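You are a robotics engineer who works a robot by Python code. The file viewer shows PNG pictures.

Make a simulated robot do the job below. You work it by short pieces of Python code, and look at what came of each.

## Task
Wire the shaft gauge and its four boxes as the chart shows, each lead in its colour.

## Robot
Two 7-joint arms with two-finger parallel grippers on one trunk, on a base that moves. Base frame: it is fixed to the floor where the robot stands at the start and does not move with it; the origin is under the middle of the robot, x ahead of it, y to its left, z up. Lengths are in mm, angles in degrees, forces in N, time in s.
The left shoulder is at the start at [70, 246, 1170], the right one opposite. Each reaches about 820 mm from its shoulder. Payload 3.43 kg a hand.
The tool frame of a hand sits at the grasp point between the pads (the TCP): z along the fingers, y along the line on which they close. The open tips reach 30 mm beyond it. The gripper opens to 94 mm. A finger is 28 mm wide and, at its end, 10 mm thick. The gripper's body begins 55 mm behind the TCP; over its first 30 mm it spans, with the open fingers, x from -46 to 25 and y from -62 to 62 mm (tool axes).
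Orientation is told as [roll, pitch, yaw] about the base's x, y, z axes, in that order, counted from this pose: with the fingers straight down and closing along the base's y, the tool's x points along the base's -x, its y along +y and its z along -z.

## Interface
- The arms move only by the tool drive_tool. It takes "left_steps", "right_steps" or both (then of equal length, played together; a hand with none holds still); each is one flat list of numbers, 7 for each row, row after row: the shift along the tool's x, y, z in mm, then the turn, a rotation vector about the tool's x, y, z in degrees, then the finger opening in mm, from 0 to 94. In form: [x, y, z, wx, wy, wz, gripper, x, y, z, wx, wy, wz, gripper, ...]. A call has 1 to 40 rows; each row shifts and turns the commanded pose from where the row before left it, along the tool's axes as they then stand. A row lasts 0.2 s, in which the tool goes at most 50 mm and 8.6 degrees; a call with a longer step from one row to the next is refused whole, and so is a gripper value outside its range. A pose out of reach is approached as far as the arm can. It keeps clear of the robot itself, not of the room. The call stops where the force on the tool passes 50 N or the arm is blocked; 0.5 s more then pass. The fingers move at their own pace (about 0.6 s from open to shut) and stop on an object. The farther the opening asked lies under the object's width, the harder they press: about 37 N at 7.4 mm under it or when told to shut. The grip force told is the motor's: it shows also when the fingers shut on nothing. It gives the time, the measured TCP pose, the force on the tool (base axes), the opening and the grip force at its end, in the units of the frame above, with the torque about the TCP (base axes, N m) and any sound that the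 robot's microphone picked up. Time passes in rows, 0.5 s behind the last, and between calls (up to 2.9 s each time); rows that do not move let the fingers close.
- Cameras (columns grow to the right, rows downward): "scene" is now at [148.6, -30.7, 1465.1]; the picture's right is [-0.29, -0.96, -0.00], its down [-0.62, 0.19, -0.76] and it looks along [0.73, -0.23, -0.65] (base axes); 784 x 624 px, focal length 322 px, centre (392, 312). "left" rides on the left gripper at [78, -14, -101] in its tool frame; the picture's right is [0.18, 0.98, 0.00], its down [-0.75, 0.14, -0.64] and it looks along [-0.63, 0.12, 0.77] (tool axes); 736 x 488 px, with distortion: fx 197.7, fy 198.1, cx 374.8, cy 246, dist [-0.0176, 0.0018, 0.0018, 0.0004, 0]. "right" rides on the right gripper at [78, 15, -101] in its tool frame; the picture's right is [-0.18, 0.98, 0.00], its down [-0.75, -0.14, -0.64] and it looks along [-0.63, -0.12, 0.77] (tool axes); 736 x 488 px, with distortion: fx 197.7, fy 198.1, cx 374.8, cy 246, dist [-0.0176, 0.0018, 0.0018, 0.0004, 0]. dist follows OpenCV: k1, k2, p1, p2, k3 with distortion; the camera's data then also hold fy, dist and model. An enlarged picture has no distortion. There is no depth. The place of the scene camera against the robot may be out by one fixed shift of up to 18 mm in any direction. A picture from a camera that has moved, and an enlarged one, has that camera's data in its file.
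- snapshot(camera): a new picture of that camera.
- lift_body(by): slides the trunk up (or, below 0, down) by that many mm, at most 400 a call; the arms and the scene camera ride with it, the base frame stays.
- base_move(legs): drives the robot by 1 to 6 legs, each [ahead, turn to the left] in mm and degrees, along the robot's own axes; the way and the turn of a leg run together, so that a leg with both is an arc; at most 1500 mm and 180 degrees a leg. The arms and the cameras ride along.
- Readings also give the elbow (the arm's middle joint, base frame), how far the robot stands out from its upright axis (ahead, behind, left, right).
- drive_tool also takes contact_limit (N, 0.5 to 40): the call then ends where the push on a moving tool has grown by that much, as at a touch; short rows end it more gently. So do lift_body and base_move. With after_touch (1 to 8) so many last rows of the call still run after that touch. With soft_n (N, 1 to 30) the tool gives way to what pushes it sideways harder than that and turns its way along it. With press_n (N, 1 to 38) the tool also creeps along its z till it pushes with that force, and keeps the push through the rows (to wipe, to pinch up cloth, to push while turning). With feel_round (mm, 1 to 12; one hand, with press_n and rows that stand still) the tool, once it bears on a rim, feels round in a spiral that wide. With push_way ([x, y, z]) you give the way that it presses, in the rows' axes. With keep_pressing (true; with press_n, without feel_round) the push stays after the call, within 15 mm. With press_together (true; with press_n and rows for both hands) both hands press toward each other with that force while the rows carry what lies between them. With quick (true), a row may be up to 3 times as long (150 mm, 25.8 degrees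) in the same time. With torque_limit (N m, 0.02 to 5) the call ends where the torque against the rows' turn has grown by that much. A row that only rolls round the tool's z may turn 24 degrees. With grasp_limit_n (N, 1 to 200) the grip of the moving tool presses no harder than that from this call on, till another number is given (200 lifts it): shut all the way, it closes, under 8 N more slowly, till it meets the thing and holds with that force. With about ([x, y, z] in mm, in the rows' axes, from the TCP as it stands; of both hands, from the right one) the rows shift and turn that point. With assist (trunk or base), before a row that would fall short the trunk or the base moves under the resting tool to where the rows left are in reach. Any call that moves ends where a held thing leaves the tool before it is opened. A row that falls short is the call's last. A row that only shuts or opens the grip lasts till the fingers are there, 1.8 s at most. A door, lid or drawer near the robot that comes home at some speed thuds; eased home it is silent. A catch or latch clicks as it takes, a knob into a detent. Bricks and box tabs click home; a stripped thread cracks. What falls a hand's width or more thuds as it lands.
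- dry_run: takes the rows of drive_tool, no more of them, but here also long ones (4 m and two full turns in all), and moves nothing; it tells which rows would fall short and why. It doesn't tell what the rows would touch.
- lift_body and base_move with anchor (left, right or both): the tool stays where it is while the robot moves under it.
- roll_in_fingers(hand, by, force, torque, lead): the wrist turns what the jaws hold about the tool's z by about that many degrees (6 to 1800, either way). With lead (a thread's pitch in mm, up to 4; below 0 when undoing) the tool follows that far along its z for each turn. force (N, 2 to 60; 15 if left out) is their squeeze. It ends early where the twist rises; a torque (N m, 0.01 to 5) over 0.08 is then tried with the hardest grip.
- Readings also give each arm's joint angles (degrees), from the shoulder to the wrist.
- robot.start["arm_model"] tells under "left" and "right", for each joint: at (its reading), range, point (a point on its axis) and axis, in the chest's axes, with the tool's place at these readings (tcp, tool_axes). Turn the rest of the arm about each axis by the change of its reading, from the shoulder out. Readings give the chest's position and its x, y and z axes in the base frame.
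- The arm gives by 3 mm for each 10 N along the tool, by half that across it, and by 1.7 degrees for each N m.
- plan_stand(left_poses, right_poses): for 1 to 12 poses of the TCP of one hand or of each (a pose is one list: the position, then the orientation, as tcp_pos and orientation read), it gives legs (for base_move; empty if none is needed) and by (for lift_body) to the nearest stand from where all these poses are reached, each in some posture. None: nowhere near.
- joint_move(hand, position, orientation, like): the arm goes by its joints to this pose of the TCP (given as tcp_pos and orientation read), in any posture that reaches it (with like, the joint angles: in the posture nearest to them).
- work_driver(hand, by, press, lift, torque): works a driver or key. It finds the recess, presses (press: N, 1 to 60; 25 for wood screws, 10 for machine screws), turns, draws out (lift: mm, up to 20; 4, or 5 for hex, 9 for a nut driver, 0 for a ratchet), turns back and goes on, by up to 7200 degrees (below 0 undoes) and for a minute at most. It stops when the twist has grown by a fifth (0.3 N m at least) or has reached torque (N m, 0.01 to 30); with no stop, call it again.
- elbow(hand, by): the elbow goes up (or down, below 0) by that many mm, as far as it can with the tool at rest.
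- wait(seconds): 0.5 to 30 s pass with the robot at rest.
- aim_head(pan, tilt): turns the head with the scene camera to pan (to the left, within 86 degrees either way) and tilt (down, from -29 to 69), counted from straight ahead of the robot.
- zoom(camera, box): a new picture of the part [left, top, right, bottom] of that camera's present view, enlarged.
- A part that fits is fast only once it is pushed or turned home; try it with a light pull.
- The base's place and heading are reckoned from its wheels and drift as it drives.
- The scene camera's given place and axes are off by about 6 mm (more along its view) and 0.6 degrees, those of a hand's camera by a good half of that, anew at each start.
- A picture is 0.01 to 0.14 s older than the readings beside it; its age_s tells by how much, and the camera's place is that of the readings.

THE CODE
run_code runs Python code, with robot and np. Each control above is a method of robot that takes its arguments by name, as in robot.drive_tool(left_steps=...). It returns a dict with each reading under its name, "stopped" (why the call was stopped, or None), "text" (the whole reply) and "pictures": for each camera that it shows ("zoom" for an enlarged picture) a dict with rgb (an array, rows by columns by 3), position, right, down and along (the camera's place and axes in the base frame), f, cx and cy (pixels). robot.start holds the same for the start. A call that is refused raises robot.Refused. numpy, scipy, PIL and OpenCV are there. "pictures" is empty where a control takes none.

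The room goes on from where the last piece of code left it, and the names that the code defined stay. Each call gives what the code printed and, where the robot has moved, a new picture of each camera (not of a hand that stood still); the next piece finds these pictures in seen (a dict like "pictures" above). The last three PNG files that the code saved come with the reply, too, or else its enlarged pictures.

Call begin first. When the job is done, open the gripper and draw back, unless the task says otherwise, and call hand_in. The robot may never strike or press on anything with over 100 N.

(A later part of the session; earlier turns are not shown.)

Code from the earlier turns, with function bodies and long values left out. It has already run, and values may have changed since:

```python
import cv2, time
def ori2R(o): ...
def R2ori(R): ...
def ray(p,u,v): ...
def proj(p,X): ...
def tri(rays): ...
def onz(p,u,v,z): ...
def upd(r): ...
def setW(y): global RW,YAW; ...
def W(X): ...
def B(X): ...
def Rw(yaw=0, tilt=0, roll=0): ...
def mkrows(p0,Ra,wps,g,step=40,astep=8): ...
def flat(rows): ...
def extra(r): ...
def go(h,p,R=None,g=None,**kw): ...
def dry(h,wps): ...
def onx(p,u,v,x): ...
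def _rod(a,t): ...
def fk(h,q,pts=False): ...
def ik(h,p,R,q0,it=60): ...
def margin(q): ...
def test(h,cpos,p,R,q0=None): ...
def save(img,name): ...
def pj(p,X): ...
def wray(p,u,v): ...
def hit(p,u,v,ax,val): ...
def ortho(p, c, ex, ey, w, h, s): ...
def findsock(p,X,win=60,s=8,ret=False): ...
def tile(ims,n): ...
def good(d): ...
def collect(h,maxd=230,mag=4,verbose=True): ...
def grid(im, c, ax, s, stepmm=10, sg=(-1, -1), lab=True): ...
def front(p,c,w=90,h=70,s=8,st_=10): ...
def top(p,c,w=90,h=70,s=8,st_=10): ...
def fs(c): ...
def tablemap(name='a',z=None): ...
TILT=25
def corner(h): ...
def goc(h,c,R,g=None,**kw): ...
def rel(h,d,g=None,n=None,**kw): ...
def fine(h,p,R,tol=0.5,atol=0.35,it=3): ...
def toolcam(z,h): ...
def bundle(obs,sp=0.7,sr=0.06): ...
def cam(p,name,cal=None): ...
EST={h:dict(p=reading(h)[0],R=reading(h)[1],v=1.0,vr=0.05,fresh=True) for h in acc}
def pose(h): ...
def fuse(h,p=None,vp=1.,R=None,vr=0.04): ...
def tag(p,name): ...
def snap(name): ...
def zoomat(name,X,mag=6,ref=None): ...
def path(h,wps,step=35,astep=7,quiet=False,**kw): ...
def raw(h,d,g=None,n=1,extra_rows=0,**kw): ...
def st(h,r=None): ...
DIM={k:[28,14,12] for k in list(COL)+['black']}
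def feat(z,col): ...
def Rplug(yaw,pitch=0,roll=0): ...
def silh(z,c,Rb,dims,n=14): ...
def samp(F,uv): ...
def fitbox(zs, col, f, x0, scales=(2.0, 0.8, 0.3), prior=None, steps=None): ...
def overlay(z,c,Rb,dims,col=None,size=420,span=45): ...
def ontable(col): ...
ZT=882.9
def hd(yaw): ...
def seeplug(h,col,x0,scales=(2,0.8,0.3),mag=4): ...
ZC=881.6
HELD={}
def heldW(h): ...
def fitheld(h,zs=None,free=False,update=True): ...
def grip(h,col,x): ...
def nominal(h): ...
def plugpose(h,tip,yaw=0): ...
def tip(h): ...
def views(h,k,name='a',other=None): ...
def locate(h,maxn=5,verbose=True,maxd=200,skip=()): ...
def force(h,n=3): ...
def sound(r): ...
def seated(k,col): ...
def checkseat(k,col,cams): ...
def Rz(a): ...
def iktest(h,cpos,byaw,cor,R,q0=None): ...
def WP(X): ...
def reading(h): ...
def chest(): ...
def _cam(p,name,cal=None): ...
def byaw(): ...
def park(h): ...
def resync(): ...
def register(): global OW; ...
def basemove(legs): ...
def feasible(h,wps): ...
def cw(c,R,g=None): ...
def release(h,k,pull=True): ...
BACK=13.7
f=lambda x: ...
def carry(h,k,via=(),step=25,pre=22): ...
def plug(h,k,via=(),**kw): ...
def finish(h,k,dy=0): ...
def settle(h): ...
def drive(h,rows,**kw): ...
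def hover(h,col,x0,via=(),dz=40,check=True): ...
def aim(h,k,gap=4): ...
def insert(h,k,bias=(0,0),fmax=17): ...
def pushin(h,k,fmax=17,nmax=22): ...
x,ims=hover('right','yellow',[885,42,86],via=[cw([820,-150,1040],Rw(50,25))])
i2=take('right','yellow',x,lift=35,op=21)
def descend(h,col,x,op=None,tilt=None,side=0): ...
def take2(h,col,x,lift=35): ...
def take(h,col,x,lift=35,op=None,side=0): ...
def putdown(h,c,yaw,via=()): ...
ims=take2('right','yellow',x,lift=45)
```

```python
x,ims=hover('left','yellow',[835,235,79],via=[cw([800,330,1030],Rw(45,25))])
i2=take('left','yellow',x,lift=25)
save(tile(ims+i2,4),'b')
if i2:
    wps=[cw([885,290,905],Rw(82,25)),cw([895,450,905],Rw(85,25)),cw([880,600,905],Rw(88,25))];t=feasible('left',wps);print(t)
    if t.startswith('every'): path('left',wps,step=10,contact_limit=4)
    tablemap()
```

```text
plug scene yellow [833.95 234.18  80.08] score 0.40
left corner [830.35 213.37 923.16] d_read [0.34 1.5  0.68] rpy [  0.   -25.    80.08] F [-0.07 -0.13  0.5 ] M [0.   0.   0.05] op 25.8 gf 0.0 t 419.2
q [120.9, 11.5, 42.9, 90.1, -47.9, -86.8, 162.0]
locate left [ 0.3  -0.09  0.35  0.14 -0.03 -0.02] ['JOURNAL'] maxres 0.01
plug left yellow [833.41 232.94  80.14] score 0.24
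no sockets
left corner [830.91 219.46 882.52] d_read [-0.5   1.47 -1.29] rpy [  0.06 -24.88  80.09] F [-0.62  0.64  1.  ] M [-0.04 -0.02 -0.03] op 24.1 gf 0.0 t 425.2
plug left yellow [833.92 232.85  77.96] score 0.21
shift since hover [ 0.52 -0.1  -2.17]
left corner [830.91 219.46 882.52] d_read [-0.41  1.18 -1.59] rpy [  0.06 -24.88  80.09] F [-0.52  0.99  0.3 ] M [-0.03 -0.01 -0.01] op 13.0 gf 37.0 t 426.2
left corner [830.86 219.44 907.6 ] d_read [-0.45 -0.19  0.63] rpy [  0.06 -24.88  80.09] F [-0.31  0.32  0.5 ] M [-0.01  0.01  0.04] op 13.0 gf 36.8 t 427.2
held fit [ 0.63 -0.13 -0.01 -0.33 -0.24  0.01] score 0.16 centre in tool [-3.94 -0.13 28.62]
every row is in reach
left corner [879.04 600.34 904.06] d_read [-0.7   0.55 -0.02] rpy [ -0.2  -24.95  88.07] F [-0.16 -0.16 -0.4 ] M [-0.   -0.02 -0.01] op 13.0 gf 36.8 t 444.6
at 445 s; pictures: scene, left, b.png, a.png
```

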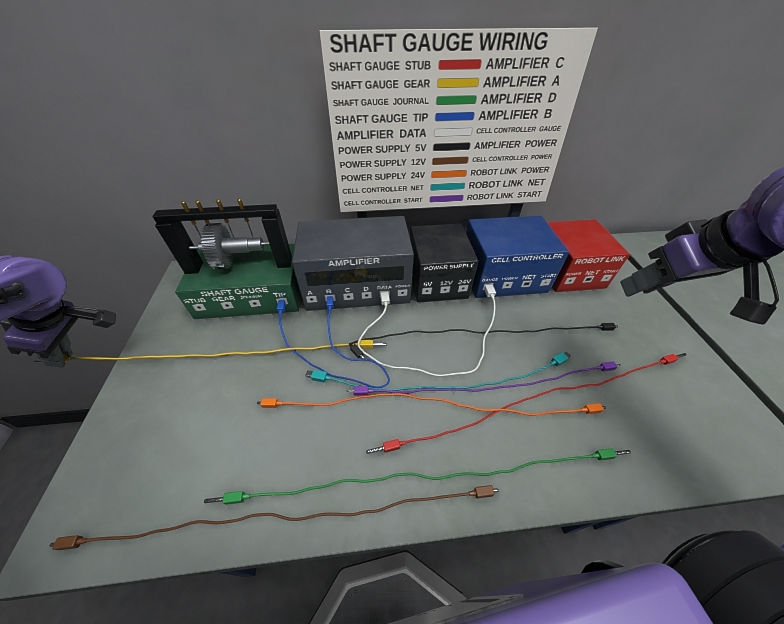

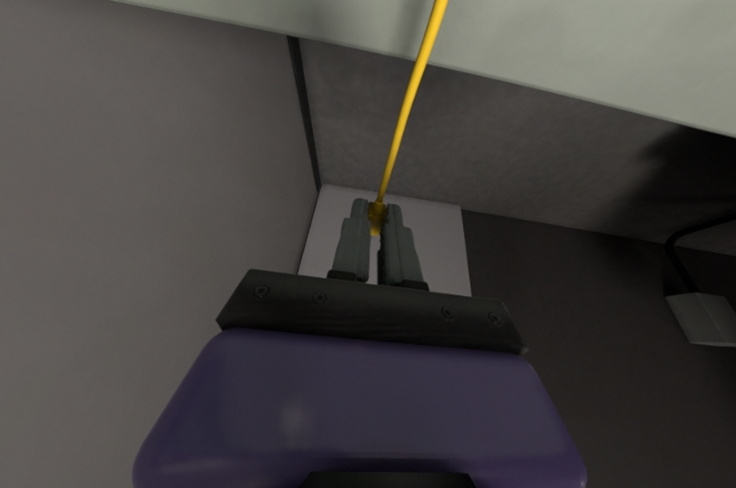

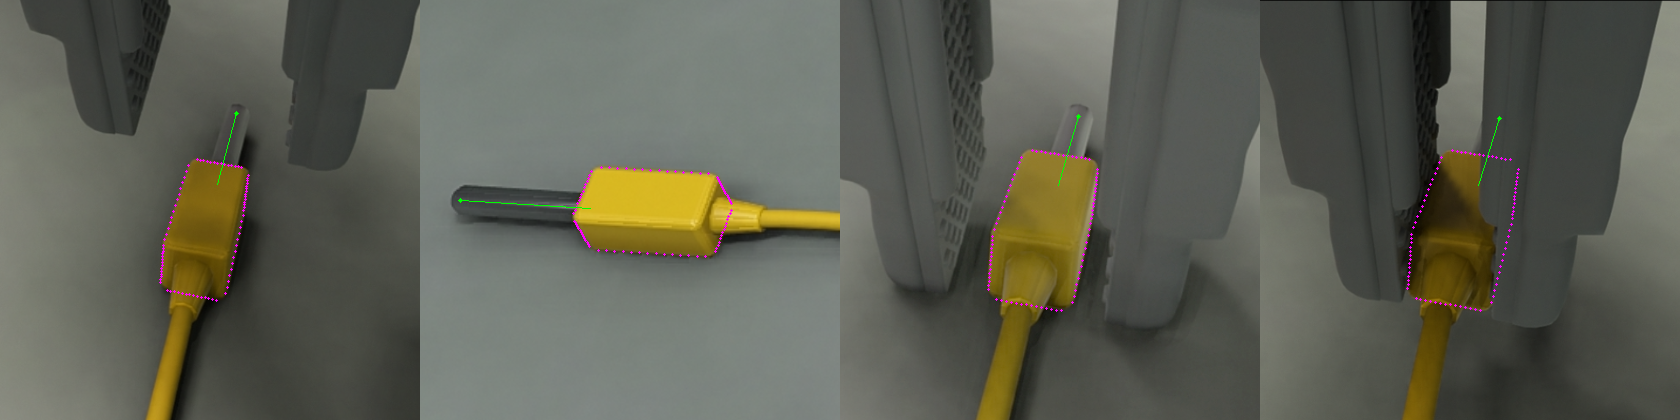

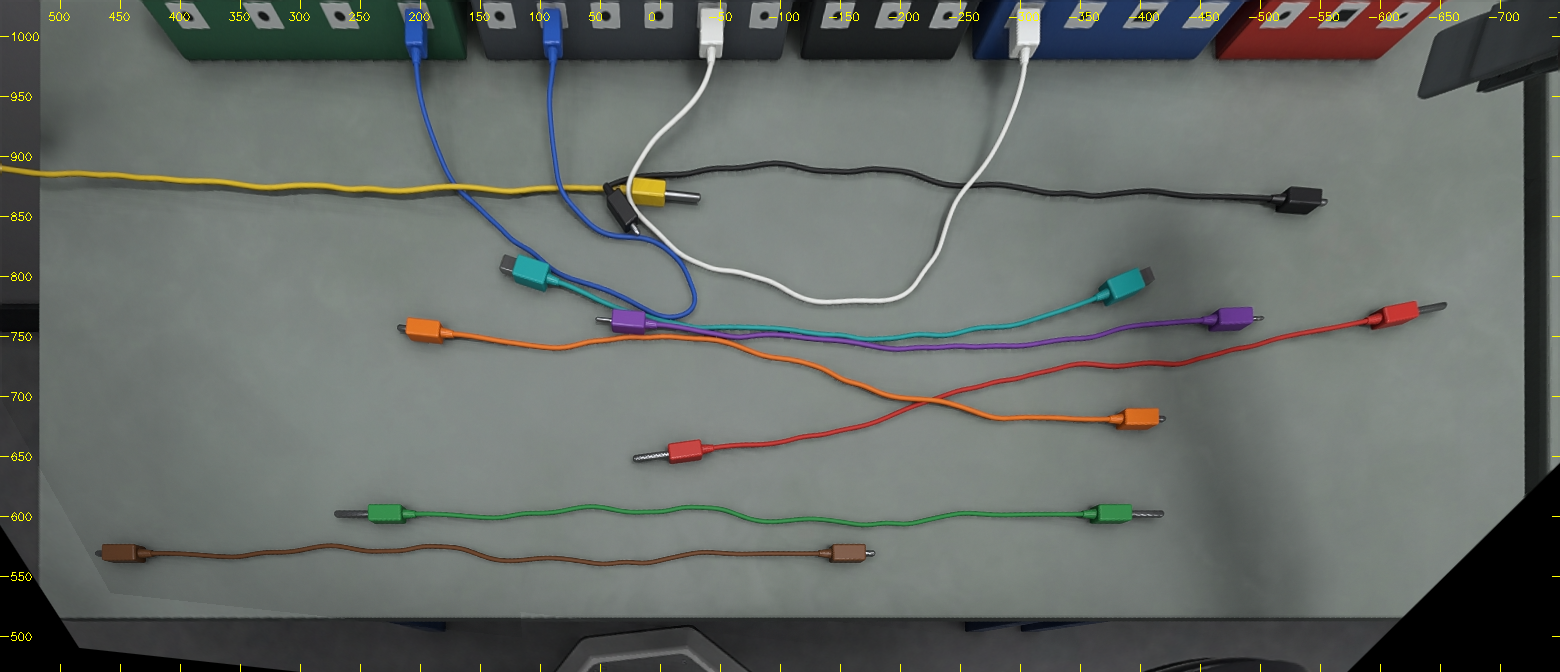

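```python
z=zoomat('scene',[860,20,ZT+8],6);save(z['rgb'],'b')
for w in ([cw([850,680,905],Rw(88,25))],[cw([820,740,905],Rw(88,25))],[cw([780,790,905],Rw(95,25))]): print(feasible('left',w))
z=snap('scene');save(cv2.resize(seen['left']['rgb'][::-1,::-1],None,fx=1,fy=1),'a')
```

```text
every row is in reach
every row is in reach
every row is in reach
at 445 s; pictures: scene, b.png, a.png
```

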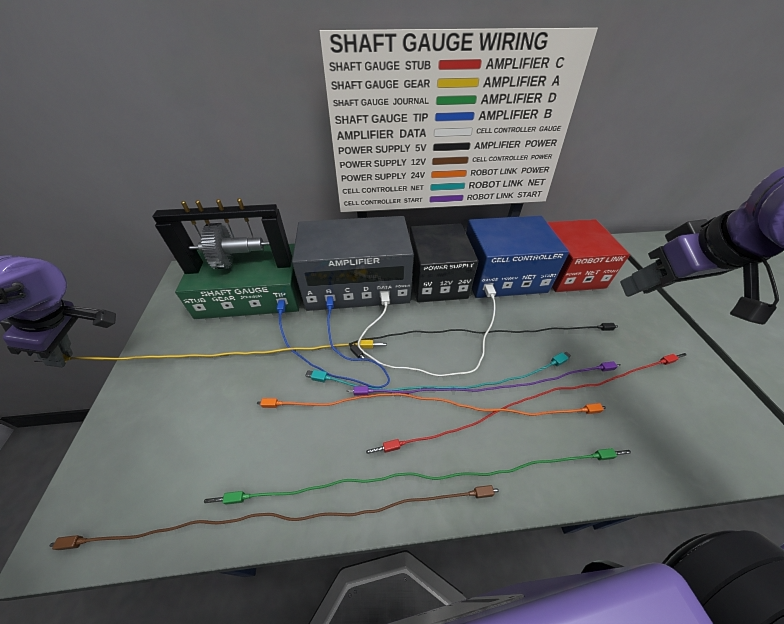

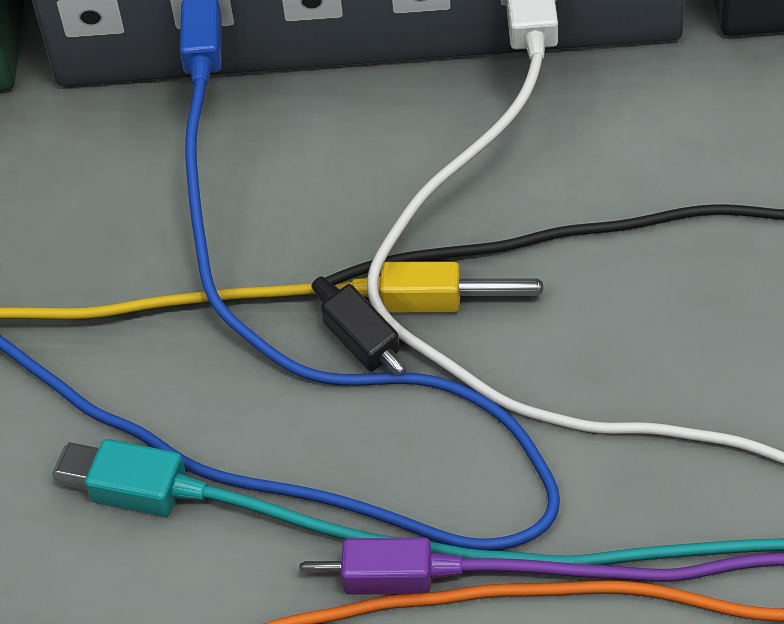

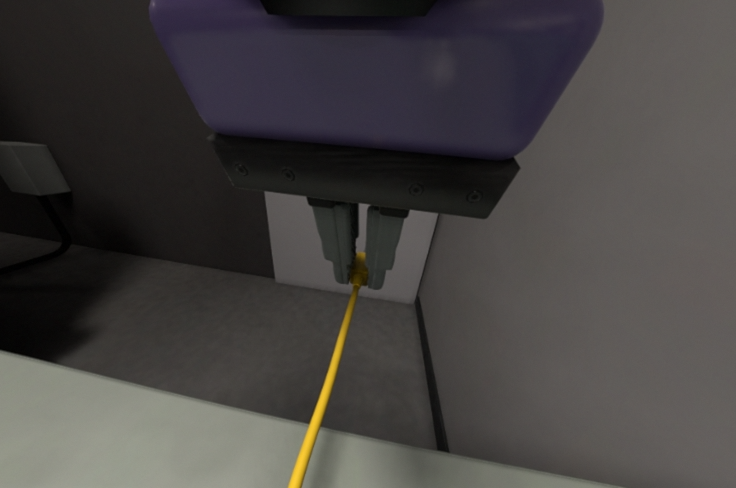

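```python
x,ims=hover('right','black',[864,-533,-90],via=[cw([820,-480,1030],Rw(-45,25))])
save(tile(ims,4),'b')
i2=take('right','black',x,lift=25)
save(tile(ims+i2,4),'b')
if i2:
    wps=[cw([890,-600,905],Rw(-88,25)),cw([885,-705,915],Rw(-80,25))];t=feasible('right',wps);print(t)
    if t.startswith('every'): path('right',wps,step=8,contact_limit=4)
    tablemap()
```

```text
plug scene black [ 863.62 -533.53  -94.65] score 0.74
right corner [ 865.47 -512.44  922.91] d_read [ 0.25 -1.44  0.02] rpy [  0.   -25.   -94.65] F [-0.17 -0.47 -0.2 ] M [ 0.01  0.03 -0.04] op 25.7 gf 0.3 t 449.6
q [122.0, 69.3, 40.9, 82.4, -70.2, -98.6, 143.1]
locate right [-0.11  0.35  0.26 -0.12 -0.   -0.01] ['RPOW', 'RNET'] maxres 0.03
plug right black [ 863.46 -532.76  -94.36] score 0.31
locate right [ 0.12  0.46  0.8  -0.06 -0.03 -0.02] ['RPOW', 'RNET'] maxres 0.06
locate right [ 0.03  0.23  0.09  0.01 -0.   -0.  ] ['RPOW', 'RNET'] maxres 0.02
right corner [ 864.74 -518.6   882.62] d_read [ 1.14 -2.09 -0.29] rpy [  0.05 -25.09 -94.7 ] F [-1.04 -0.01  0.7 ] M [-0.04 -0.    0.02] op 23.3 gf 0.0 t 456.0
plug right black [ 862.74 -532.34  -97.95] score 0.20
shift since hover [-0.72  0.41 -3.59]
right corner [ 864.74 -518.6   882.62] d_read [ 0.65 -0.88  0.31] rpy [  0.05 -25.09 -94.7 ] F [-0.22  0.04  0.6 ] M [0.   0.03 0.02] op 13.1 gf 36.6 t 457.0
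right corner [ 864.63 -518.77  907.46] d_read [-1.57 -2.29 -2.23] rpy [  0.05 -25.09 -94.7 ] F [-0.41 -0.02 -0.3 ] M [ 0.05 -0.    0.  ] op 13.1 gf 37.0 t 457.9
held fit [ 0.59  0.16 -0.06  0.43 -0.12  0.28] score 0.26 centre in tool [-3.68  0.28 28.37]
every row is in reach
right corner [ 885.34 -706.3   914.6 ] d_read [ 0.22 -0.9  -0.27] rpy [  0.03 -24.97 -80.07] F [-0.52 -0.69  0.5 ] M [ 0.03 -0.   -0.02] op 13.1 gf 37.2 t 466.1
at 466 s; pictures: scene, right, b.png, a.png
```

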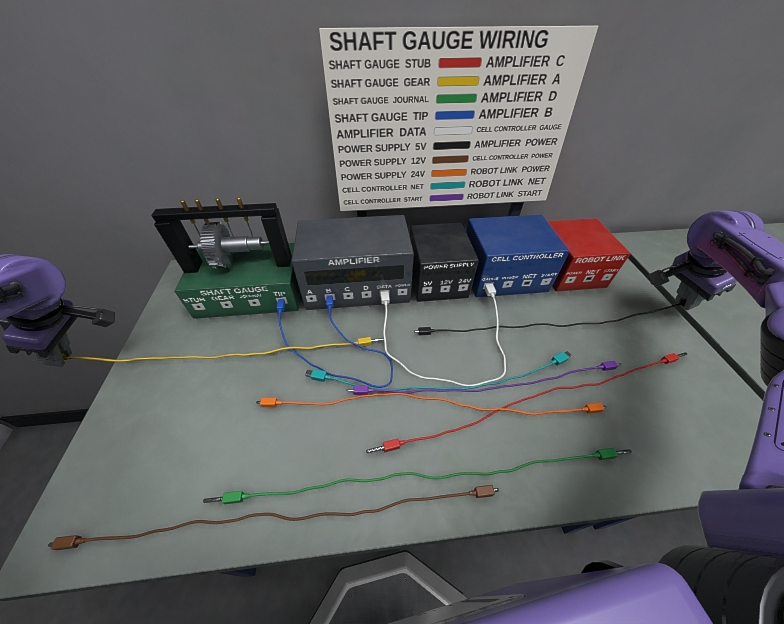

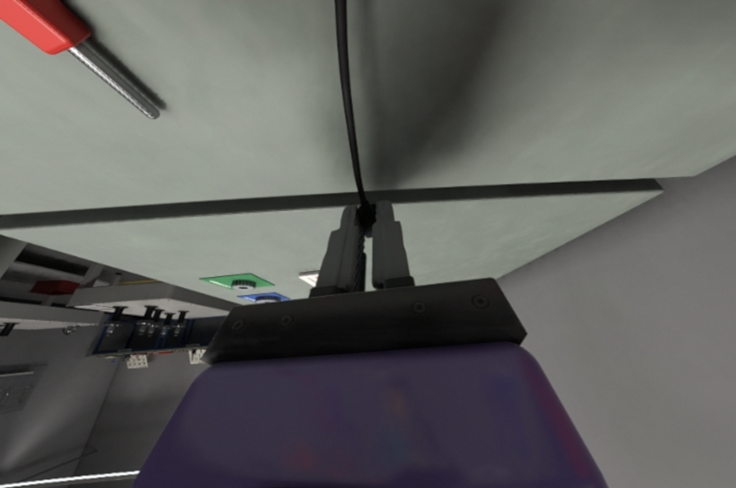

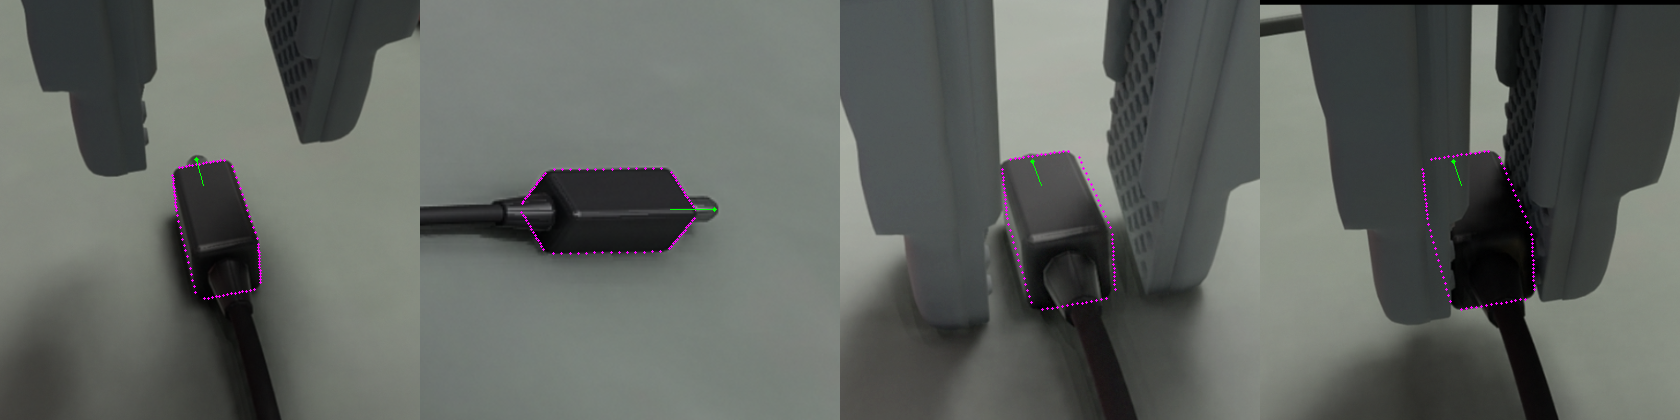

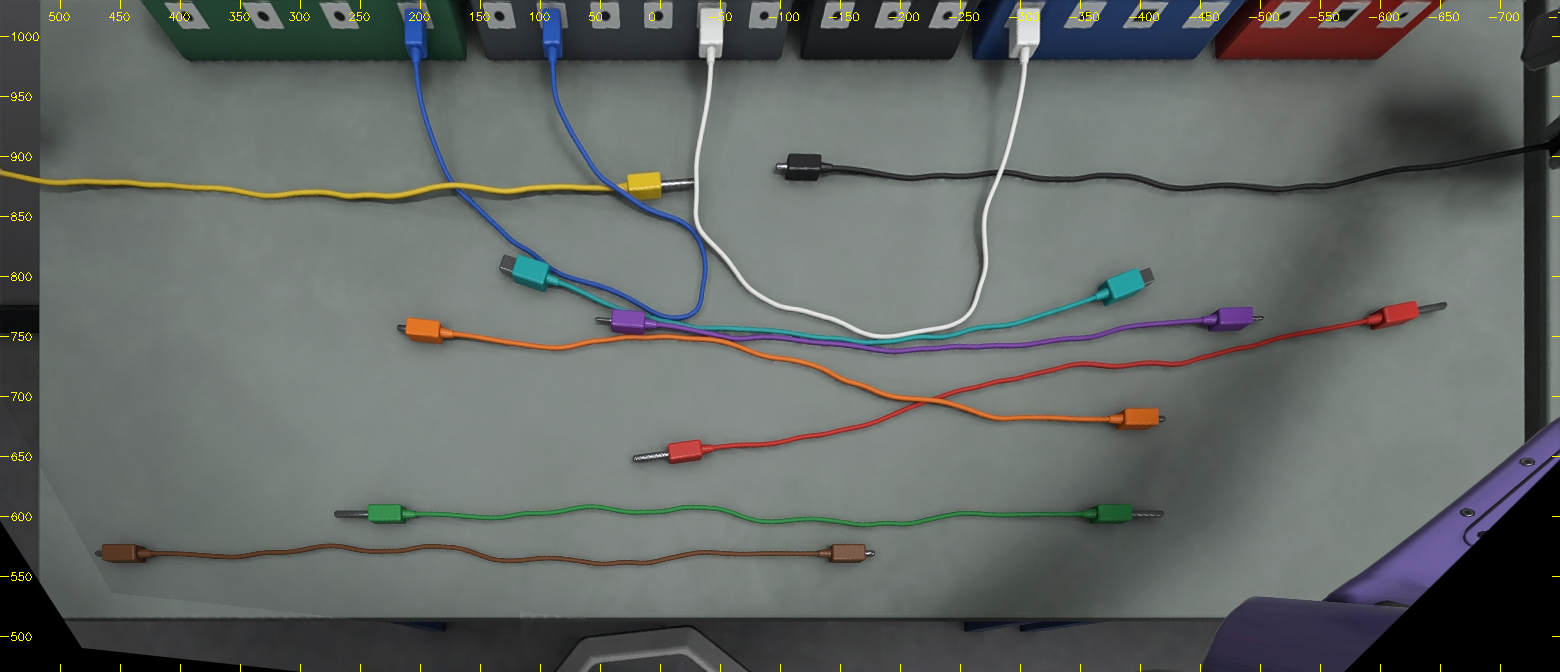

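```python
putdown('right',[890,-660],-85)
park('right')
wps=[cw([865,680,905],Rw(88,25)),cw([840,730,905],Rw(88,25))]
path('left',wps,step=8,contact_limit=4)
tablemap();None
```

```text
right corner [ 889.99 -660.22  901.7 ] d_read [-0.03 -0.31  0.14] rpy [  0.03 -25.   -85.03] F [ 0.11 -0.7  -1.1 ] M [-0.    0.01 -0.02] op 13.1 gf 36.6 t 468.6
right corner [ 890.   -660.03  882.4 ] d_read [ 0.01 -0.06 -0.47] rpy [ -0. -25. -85.] F [ 0.46 -0.8   0.9 ] M [-0.01  0.01 -0.01] op 13.1 gf 36.8 t 470.4
left corner [839.76 730.43 904.59] d_read [-0.21  0.37 -0.36] rpy [  0. -25.  88.] F [ 0.38  0.12 -1.1 ] M [-0.03  0.03  0.04] op 13.0 gf 36.9 t 482.6
at 483 s; pictures: scene, right, left, a.png
```

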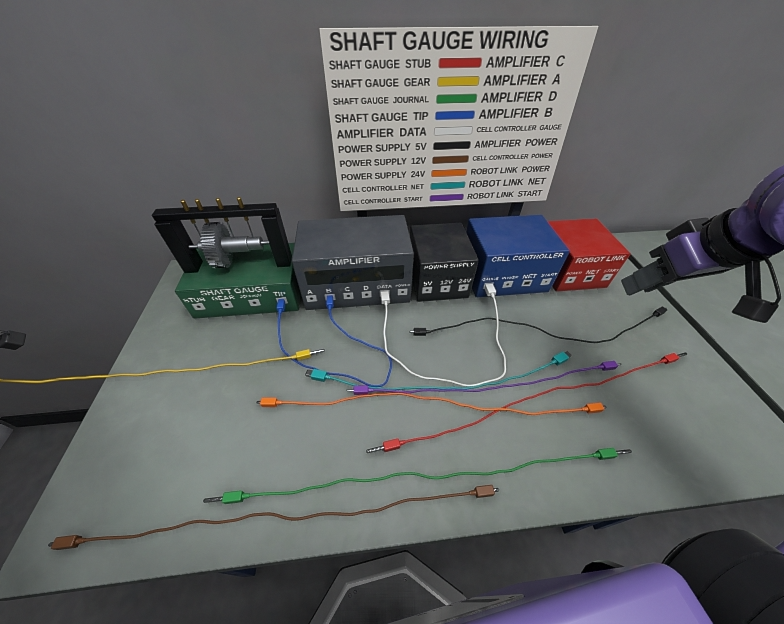

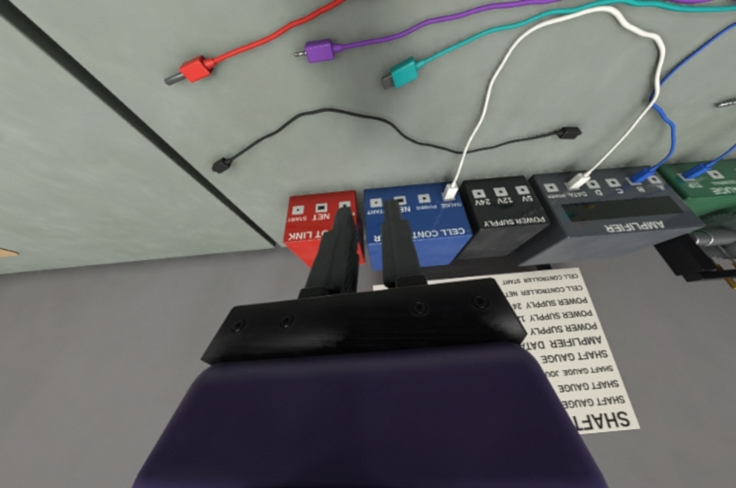

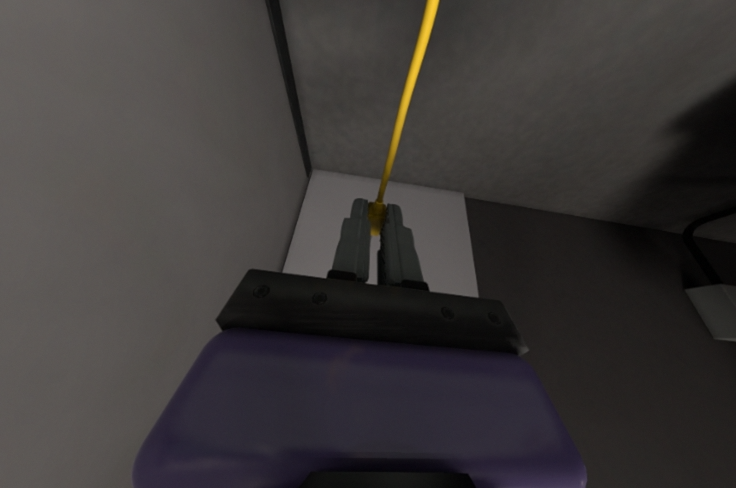

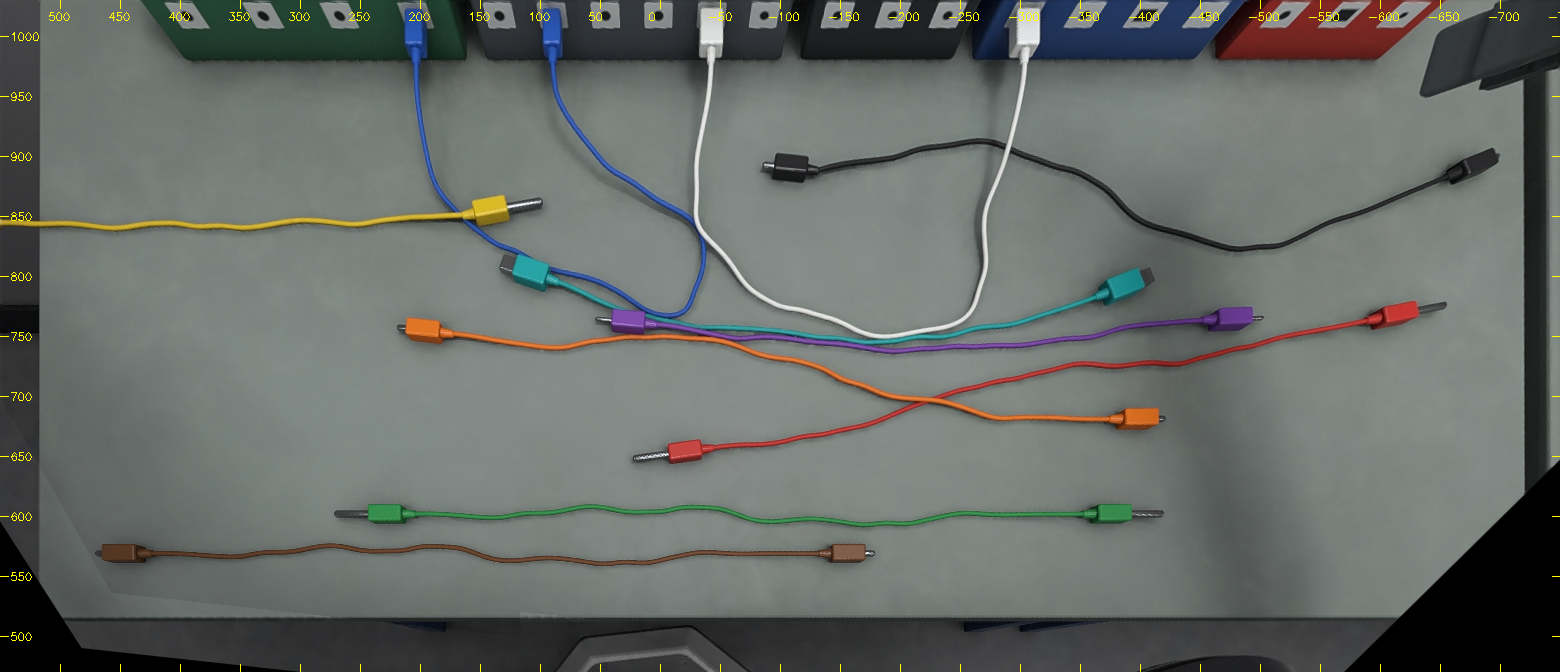

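```python
path('left',[cw([790,795,905],Rw(92,25))],step=8,contact_limit=4)
via=[cw([830,680,1040],Rw(70,25)),cw([880,500,1100],Rw(20,25)),cw([900,390,1020],Rw(-30,25)),cw([905,325,945],Rw(-20,25))]
res=plug('left','GEAR',via,bias=(0,-0.3))
```

```text
>> left hand out of reach, approached as far as the arm can: row 8 (row 8: the arm is stretched; short by 5.0 mm and 0.0 degrees)
left corner [805.78 772.14 904.03] d_read [0. 0. 0.] rpy [  0.1  -24.9   90.67] F [ 0.44 -0.39 -1.1 ] M [-0.02  0.    0.03] op 13.0 gf 37.0 t 485.4
left corner [907.86 311.99 919.91] d_read [ 1.12  0.37 -0.08] rpy [  0.11 -25.     0.14] F [0.17 0.47 0.4 ] M [-0.01 -0.    0.  ] op 13.0 gf 36.6 t 493.3
tip-sock [-10.27  -2.     1.38]
tip-sock [-6.32 -0.51 -0.6 ]
tip-sock [-3.9   0.11 -0.06]
held fit [ 0.78 -0.04 -0.01  0.05  0.08  0.44] score 0.17 centre in tool [-3.89 -0.04 28.43]
   [ 0.5  0.  -0.3] [-0.1 -0.   0.5] [ 0.02 -0.04 -0.01]
   [ 2.   0.  -0.3] [-1.4  0.5  2. ] [ 0.   -0.07  0.06]
   [3.5 0.  0.2] [-0.5 -1.3 -0. ] [-0.04 -0.02 -0.09]
   [ 5.  -0.3  0.2] [ 0.  -0.3  0.2] [ 0.02 -0.04 -0.02]
   [ 9.5 -0.3  0.2] [-1.5 -0.   0.3] [-0.01  0.02  0.01]
   [14.  -0.3  0.2] [-2.9  0.6 -0.6] [-0.01  0.06  0.03]
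   [18.5 -0.3  0.2] [-5.5 -0.  -1.3] [-0.02  0.26  0.02]
   [23.  -0.3 -0.1] [-10.   -0.5   0. ] [-0.03  0.25 -0.01]
   [24.5 -0.3 -0.1] [-7.5 -0.4  1.4] [-0.01  0.11  0.02]
   [26.  -0.3  0.2] [-7.8 -0.2 -0.6] [-0.01  0.22 -0.04]
   [27.5 -0.3  0.2] [-8.2 -0.8 -0.1] [ 0.    0.2  -0.04]
   [29.  -0.3  0.2] [-7.8 -1.  -0.8] [-0.01  0.21  0.  ]
   >> ['heard: snap']
   [30.5 -0.3  0.2] [-8.4  0.5 -2.3] [-0.01  0.29  0.02]
   [32.  -0.3 -0.3] [-9.8 -0.3 -0.5] [0.04 0.22 0.04]
   [33.5 -0.3 -0.3] [-11.5   0.9   0. ] [0.02 0.21 0.02]
   [35.  -0.3 -0.3] [-14.5  -0.   -0.7] [0.03 0.27 0.04]
   [36.5 -0.3 -0.3] [-18.8  -0.1  -0.7] [0.   0.36 0.03]
snap True unloaded depth 29.3 of 28.5
home
at 517 s; pictures: scene, left, b.png
```

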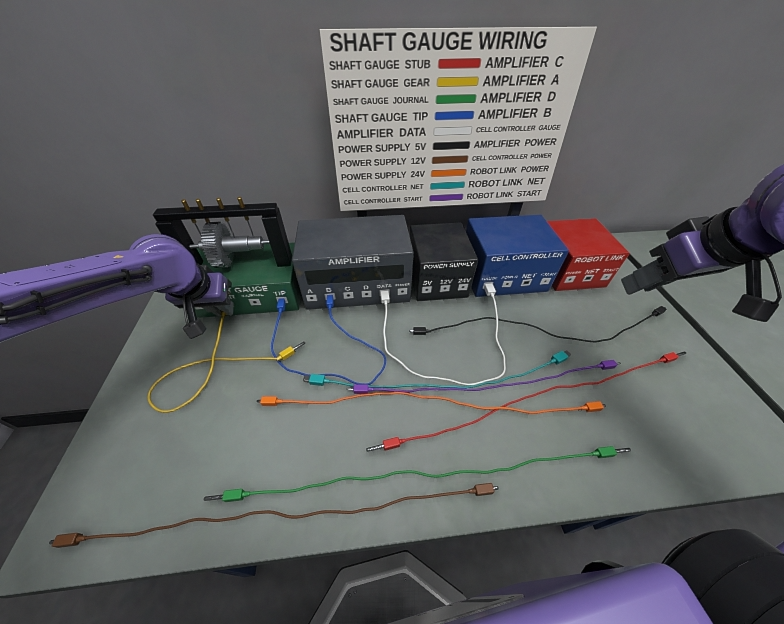

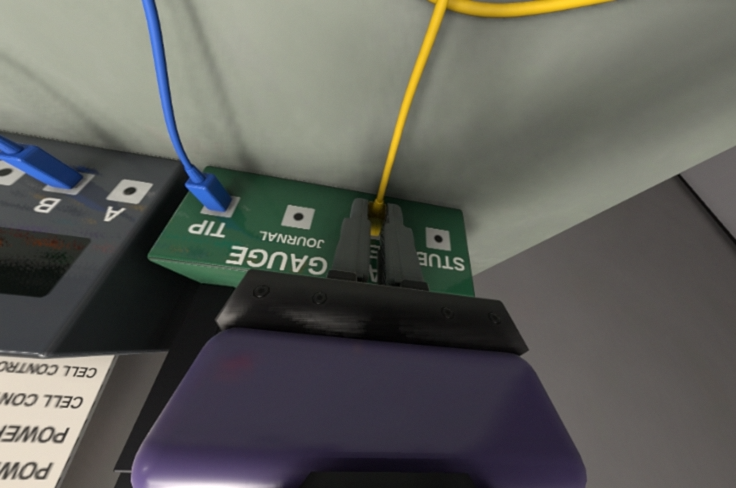

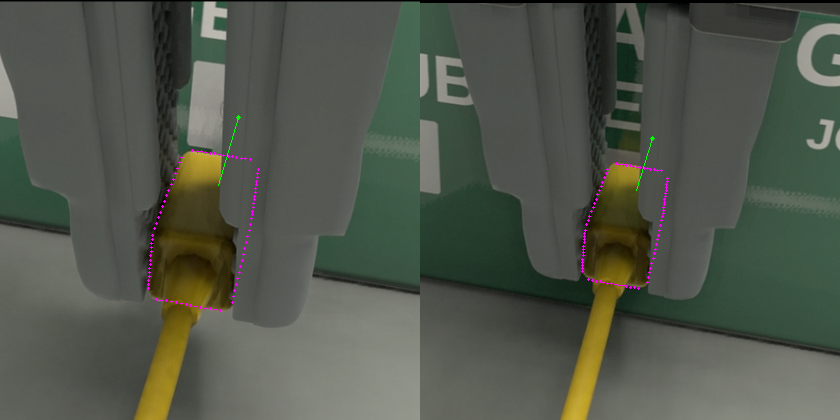

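```python
ims=finish('left','GEAR')
park('left')
ims+=checkseat('GEAR','yellow',['scene'])
c=np.array([855,185,ZT+8]);ims.append(top(zoomat('scene',c,6),c,120,120,4,20))
save(tile(ims,3),'b');tablemap();None
```

```text
pull [2.27 0.76 0.11] 26.88488977525037
left corner [912.07 312.   958.11] d_read [ 1.16  1.69 -0.08] rpy [ -0.11 -24.97   0.04] F [-0.07 -0.13  1.  ] M [ 0.   -0.01  0.01] op 19.7 gf 0.1 t 526.5
locate left [-0.03 -0.06  0.04 -0.04 -0.   -0.01] ['A'] maxres 0.00
seat GEAR yellow [-0.25 -0.03  0.14 -2.62] score 0.30
seat GEAR yellow [ 0.89  0.28  0.23 -4.  ] score 0.33
at 530 s; pictures: scene, left, b.png, a.png
```

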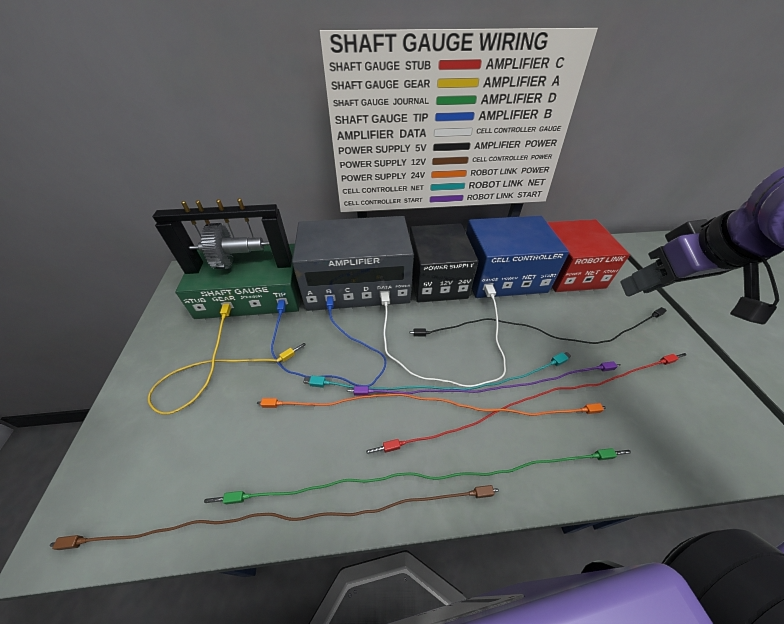

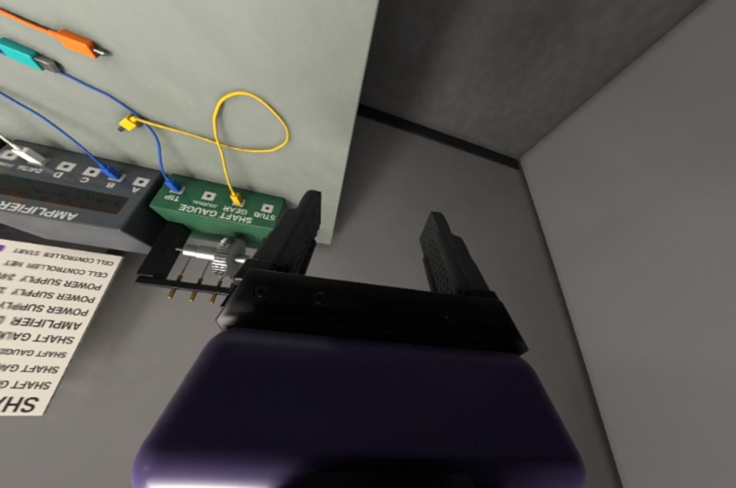

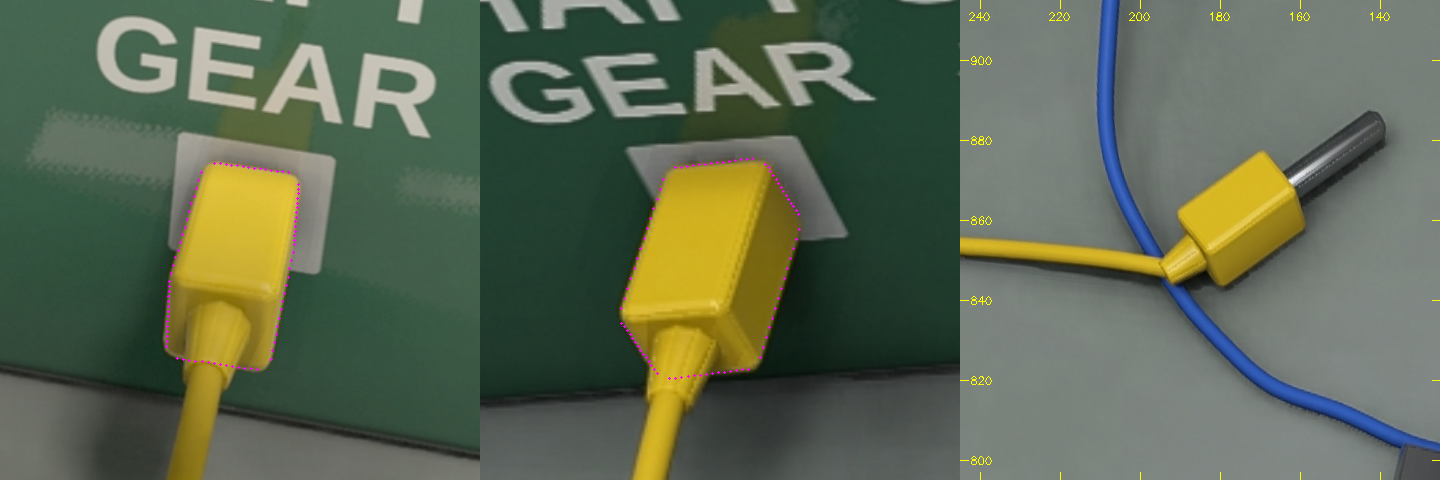

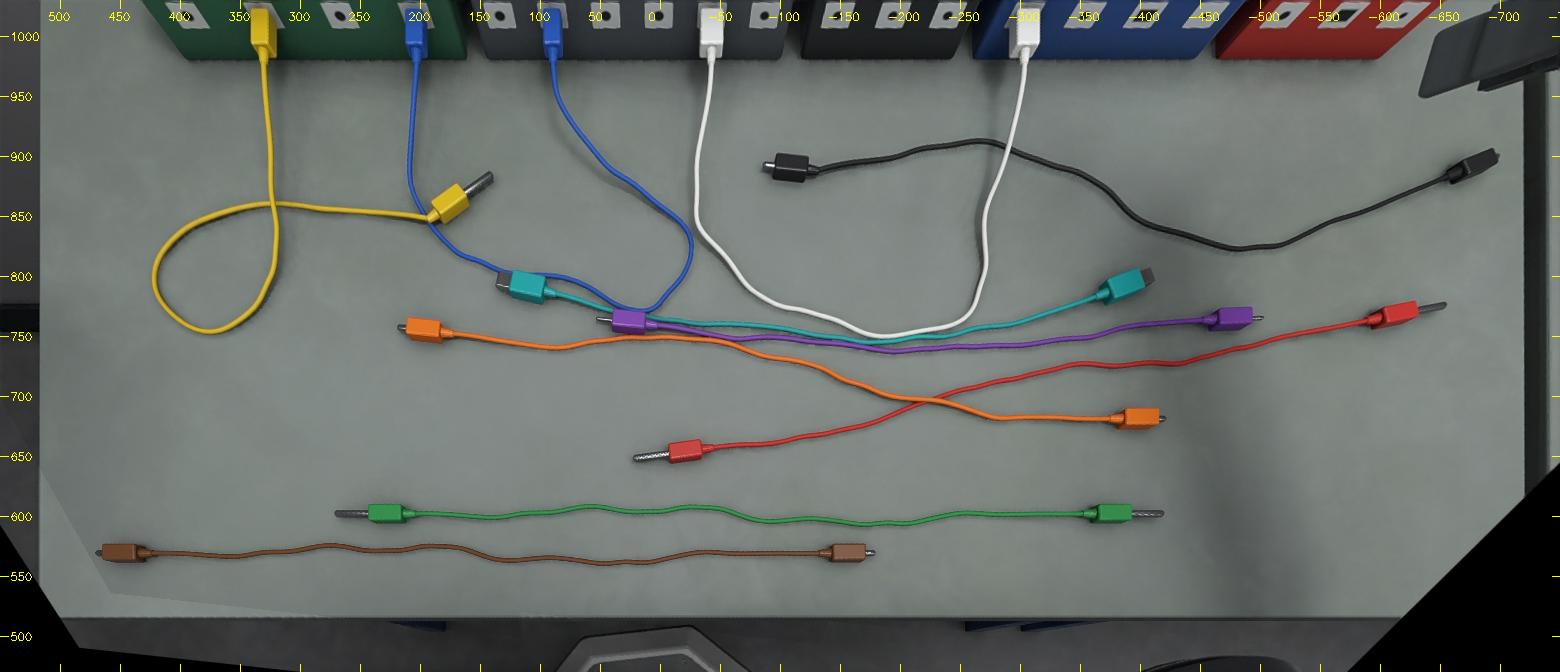

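```python
def tiltfit(h,col,x,zs=None):
    c0=np.array([x[0],x[1],ZT+DIM[col][2]/2]);zs=zs or [zoomat(h,c0,4),zoomat('scene',c0,6)]
    f=lambda y:(c0+y[:3],Rplug(x[2]+y[3],y[4],y[5]),DIM[col])
    y,s=fitbox(zs,col,f,np.zeros(6),scales=(0.8,0.3,0.3),prior=lambda y:0.002*np.sum((y/[3,3,2,5,6,6])**2),steps=[1,1,1,3,3,3])
    print('tiltfit dxyz,yaw,pitch,roll',y,'%.2f'%s);return y,[overlay(z,*f(y),col) for z in zs]
zs0=zoomat('scene',[862,174,ZT+6],6)
x,ims=hover('left','yellow',[862,174,-55],via=[cw([820,300,1030],Rw(-30,25))])
y,i2=tiltfit('left','yellow',x,[zoomat('left',[x[0],x[1],ZT+6],4),zs0])
save(tile(i2,4),'b')
```

```text
plug scene yellow [861.11 174.66 -54.1 ] score 0.37
left corner [847.72 191.92 922.38] d_read [-1.74 -0.82 -1.35] rpy [  0.  -25.  -54.1] F [-0.25  0.45 -0.5 ] M [-0.01  0.05 -0.04] op 25.0 gf 0.0 t 535.0
q [111.3, 41.3, 56.4, 100.1, -58.2, -51.4, 1.7]
locate left [-0.06 -0.01 -0.15  0.01  0.01 -0.  ] ['JOURNAL'] maxres 0.00
plug left yellow [860.67 174.22 -51.61] score 0.26
tiltfit dxyz,yaw,pitch,roll [-0.31  0.27  0.89 -0.09 -3.15 -0.26] 0.33
at 535 s; pictures: scene, left, b.png
```

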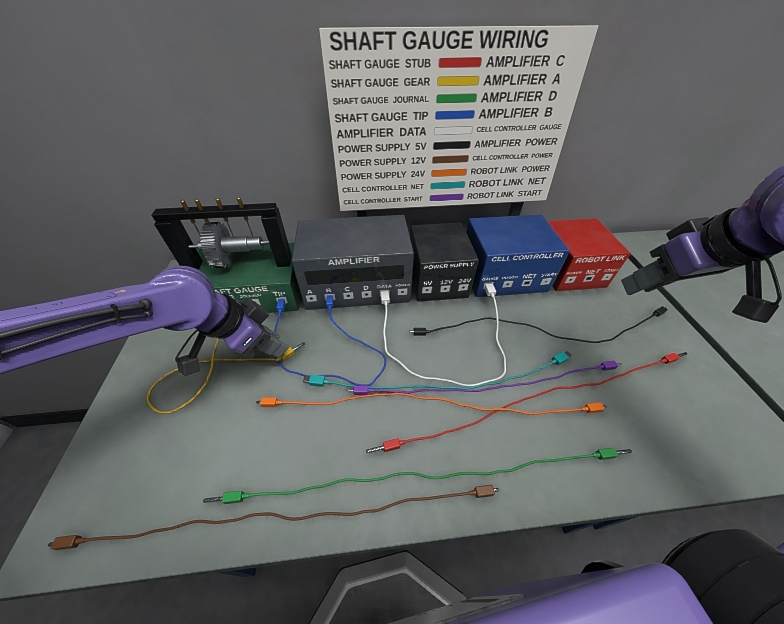

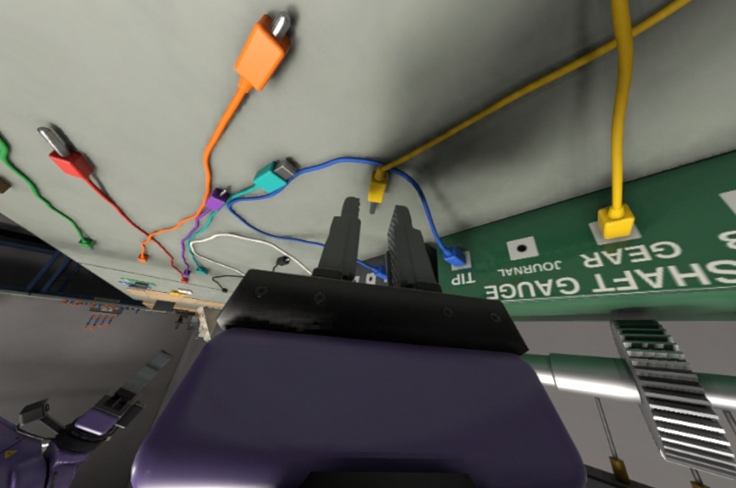

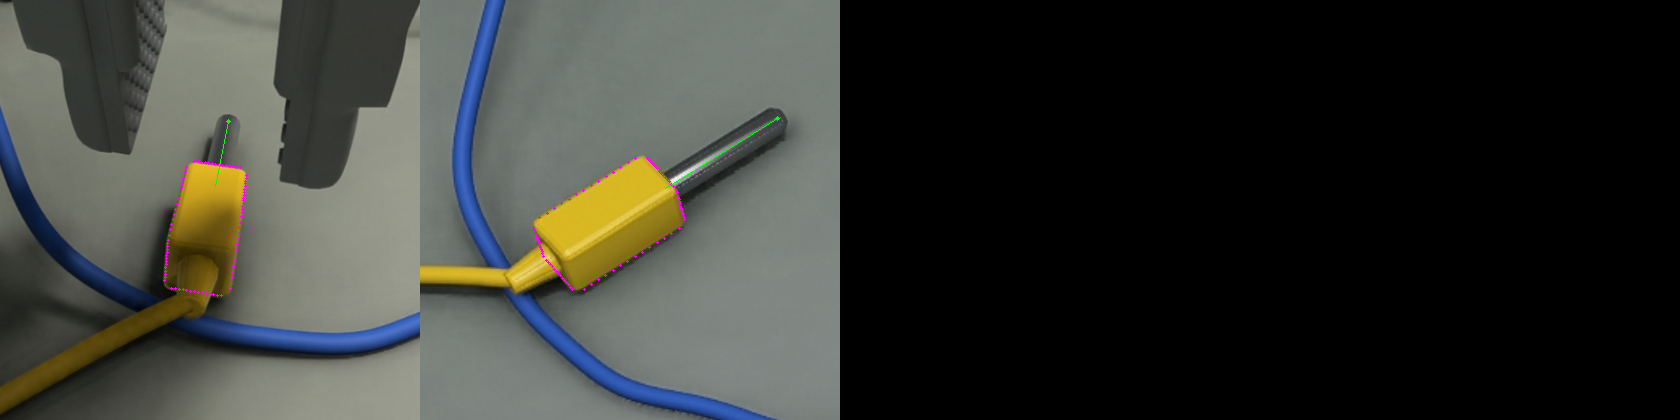

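```python
x=x+[y[0],y[1],y[3]]
ok=descend('left','yellow',x,op=22)
y2,ims=tiltfit('left','yellow',x,[zoomat('left',[x[0],x[1],ZT+6],5)])
if ok:
    grip('left','yellow',x);p,R=pose('left')
    HELD['left']['c']+=R.T@np.array([0,0,0.75]);HELD['left']['R']=HELD['left']['R']@Rplug(0,-3)
    raw('left',[0,0,45],n=5);ims+=fitheld('left',update=False)
    goc('left',[860,190,930],Rw(-80,25));settle('left');locate('left',maxd=330)
    z=zoomat('scene',tip('left'),6);ims.append(overlay(z,*heldW('left'),'yellow',span=50))
save(tile(ims,4),'b')
```

```text
no sockets
left corner [851.78 185.23 882.88] d_read [ 0.47  0.2  -0.05] rpy [  0.07 -25.03 -51.78] F [ 0.38 -0.2  -0.1 ] M [0.03 0.01 0.01] op 22.5 gf 0.1 t 541.1
tiltfit dxyz,yaw,pitch,roll [-2.33  1.43  0.9   0.07 -3.07 -1.42] 0.28
left corner [851.78 185.23 882.88] d_read [ 0.69  0.17 -0.15] rpy [  0.07 -25.03 -51.78] F [ 0.76 -0.08  0.5 ] M [ 0.04 -0.03  0.  ] op 12.7 gf 36.7 t 542.1
held fit [-2.36 -0.27 -0.05  0.02 -0.91  0.67] score 0.17 centre in tool [-1.49 -0.3  26.75]
left corner [859.97 190.28 929.74] d_read [-0.09  0.71 -0.6 ] rpy [ -0.   -25.06 -80.01] F [0.05 0.85 0.1 ] M [ 0.03 -0.01  0.  ] op 12.7 gf 37.2 t 545.3
locate left [ 0.33  0.59  0.3   0.06 -0.03  0.04] ['JOURNAL', 'A'] maxres 0.01
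at 546 s; pictures: scene, left, b.png
```

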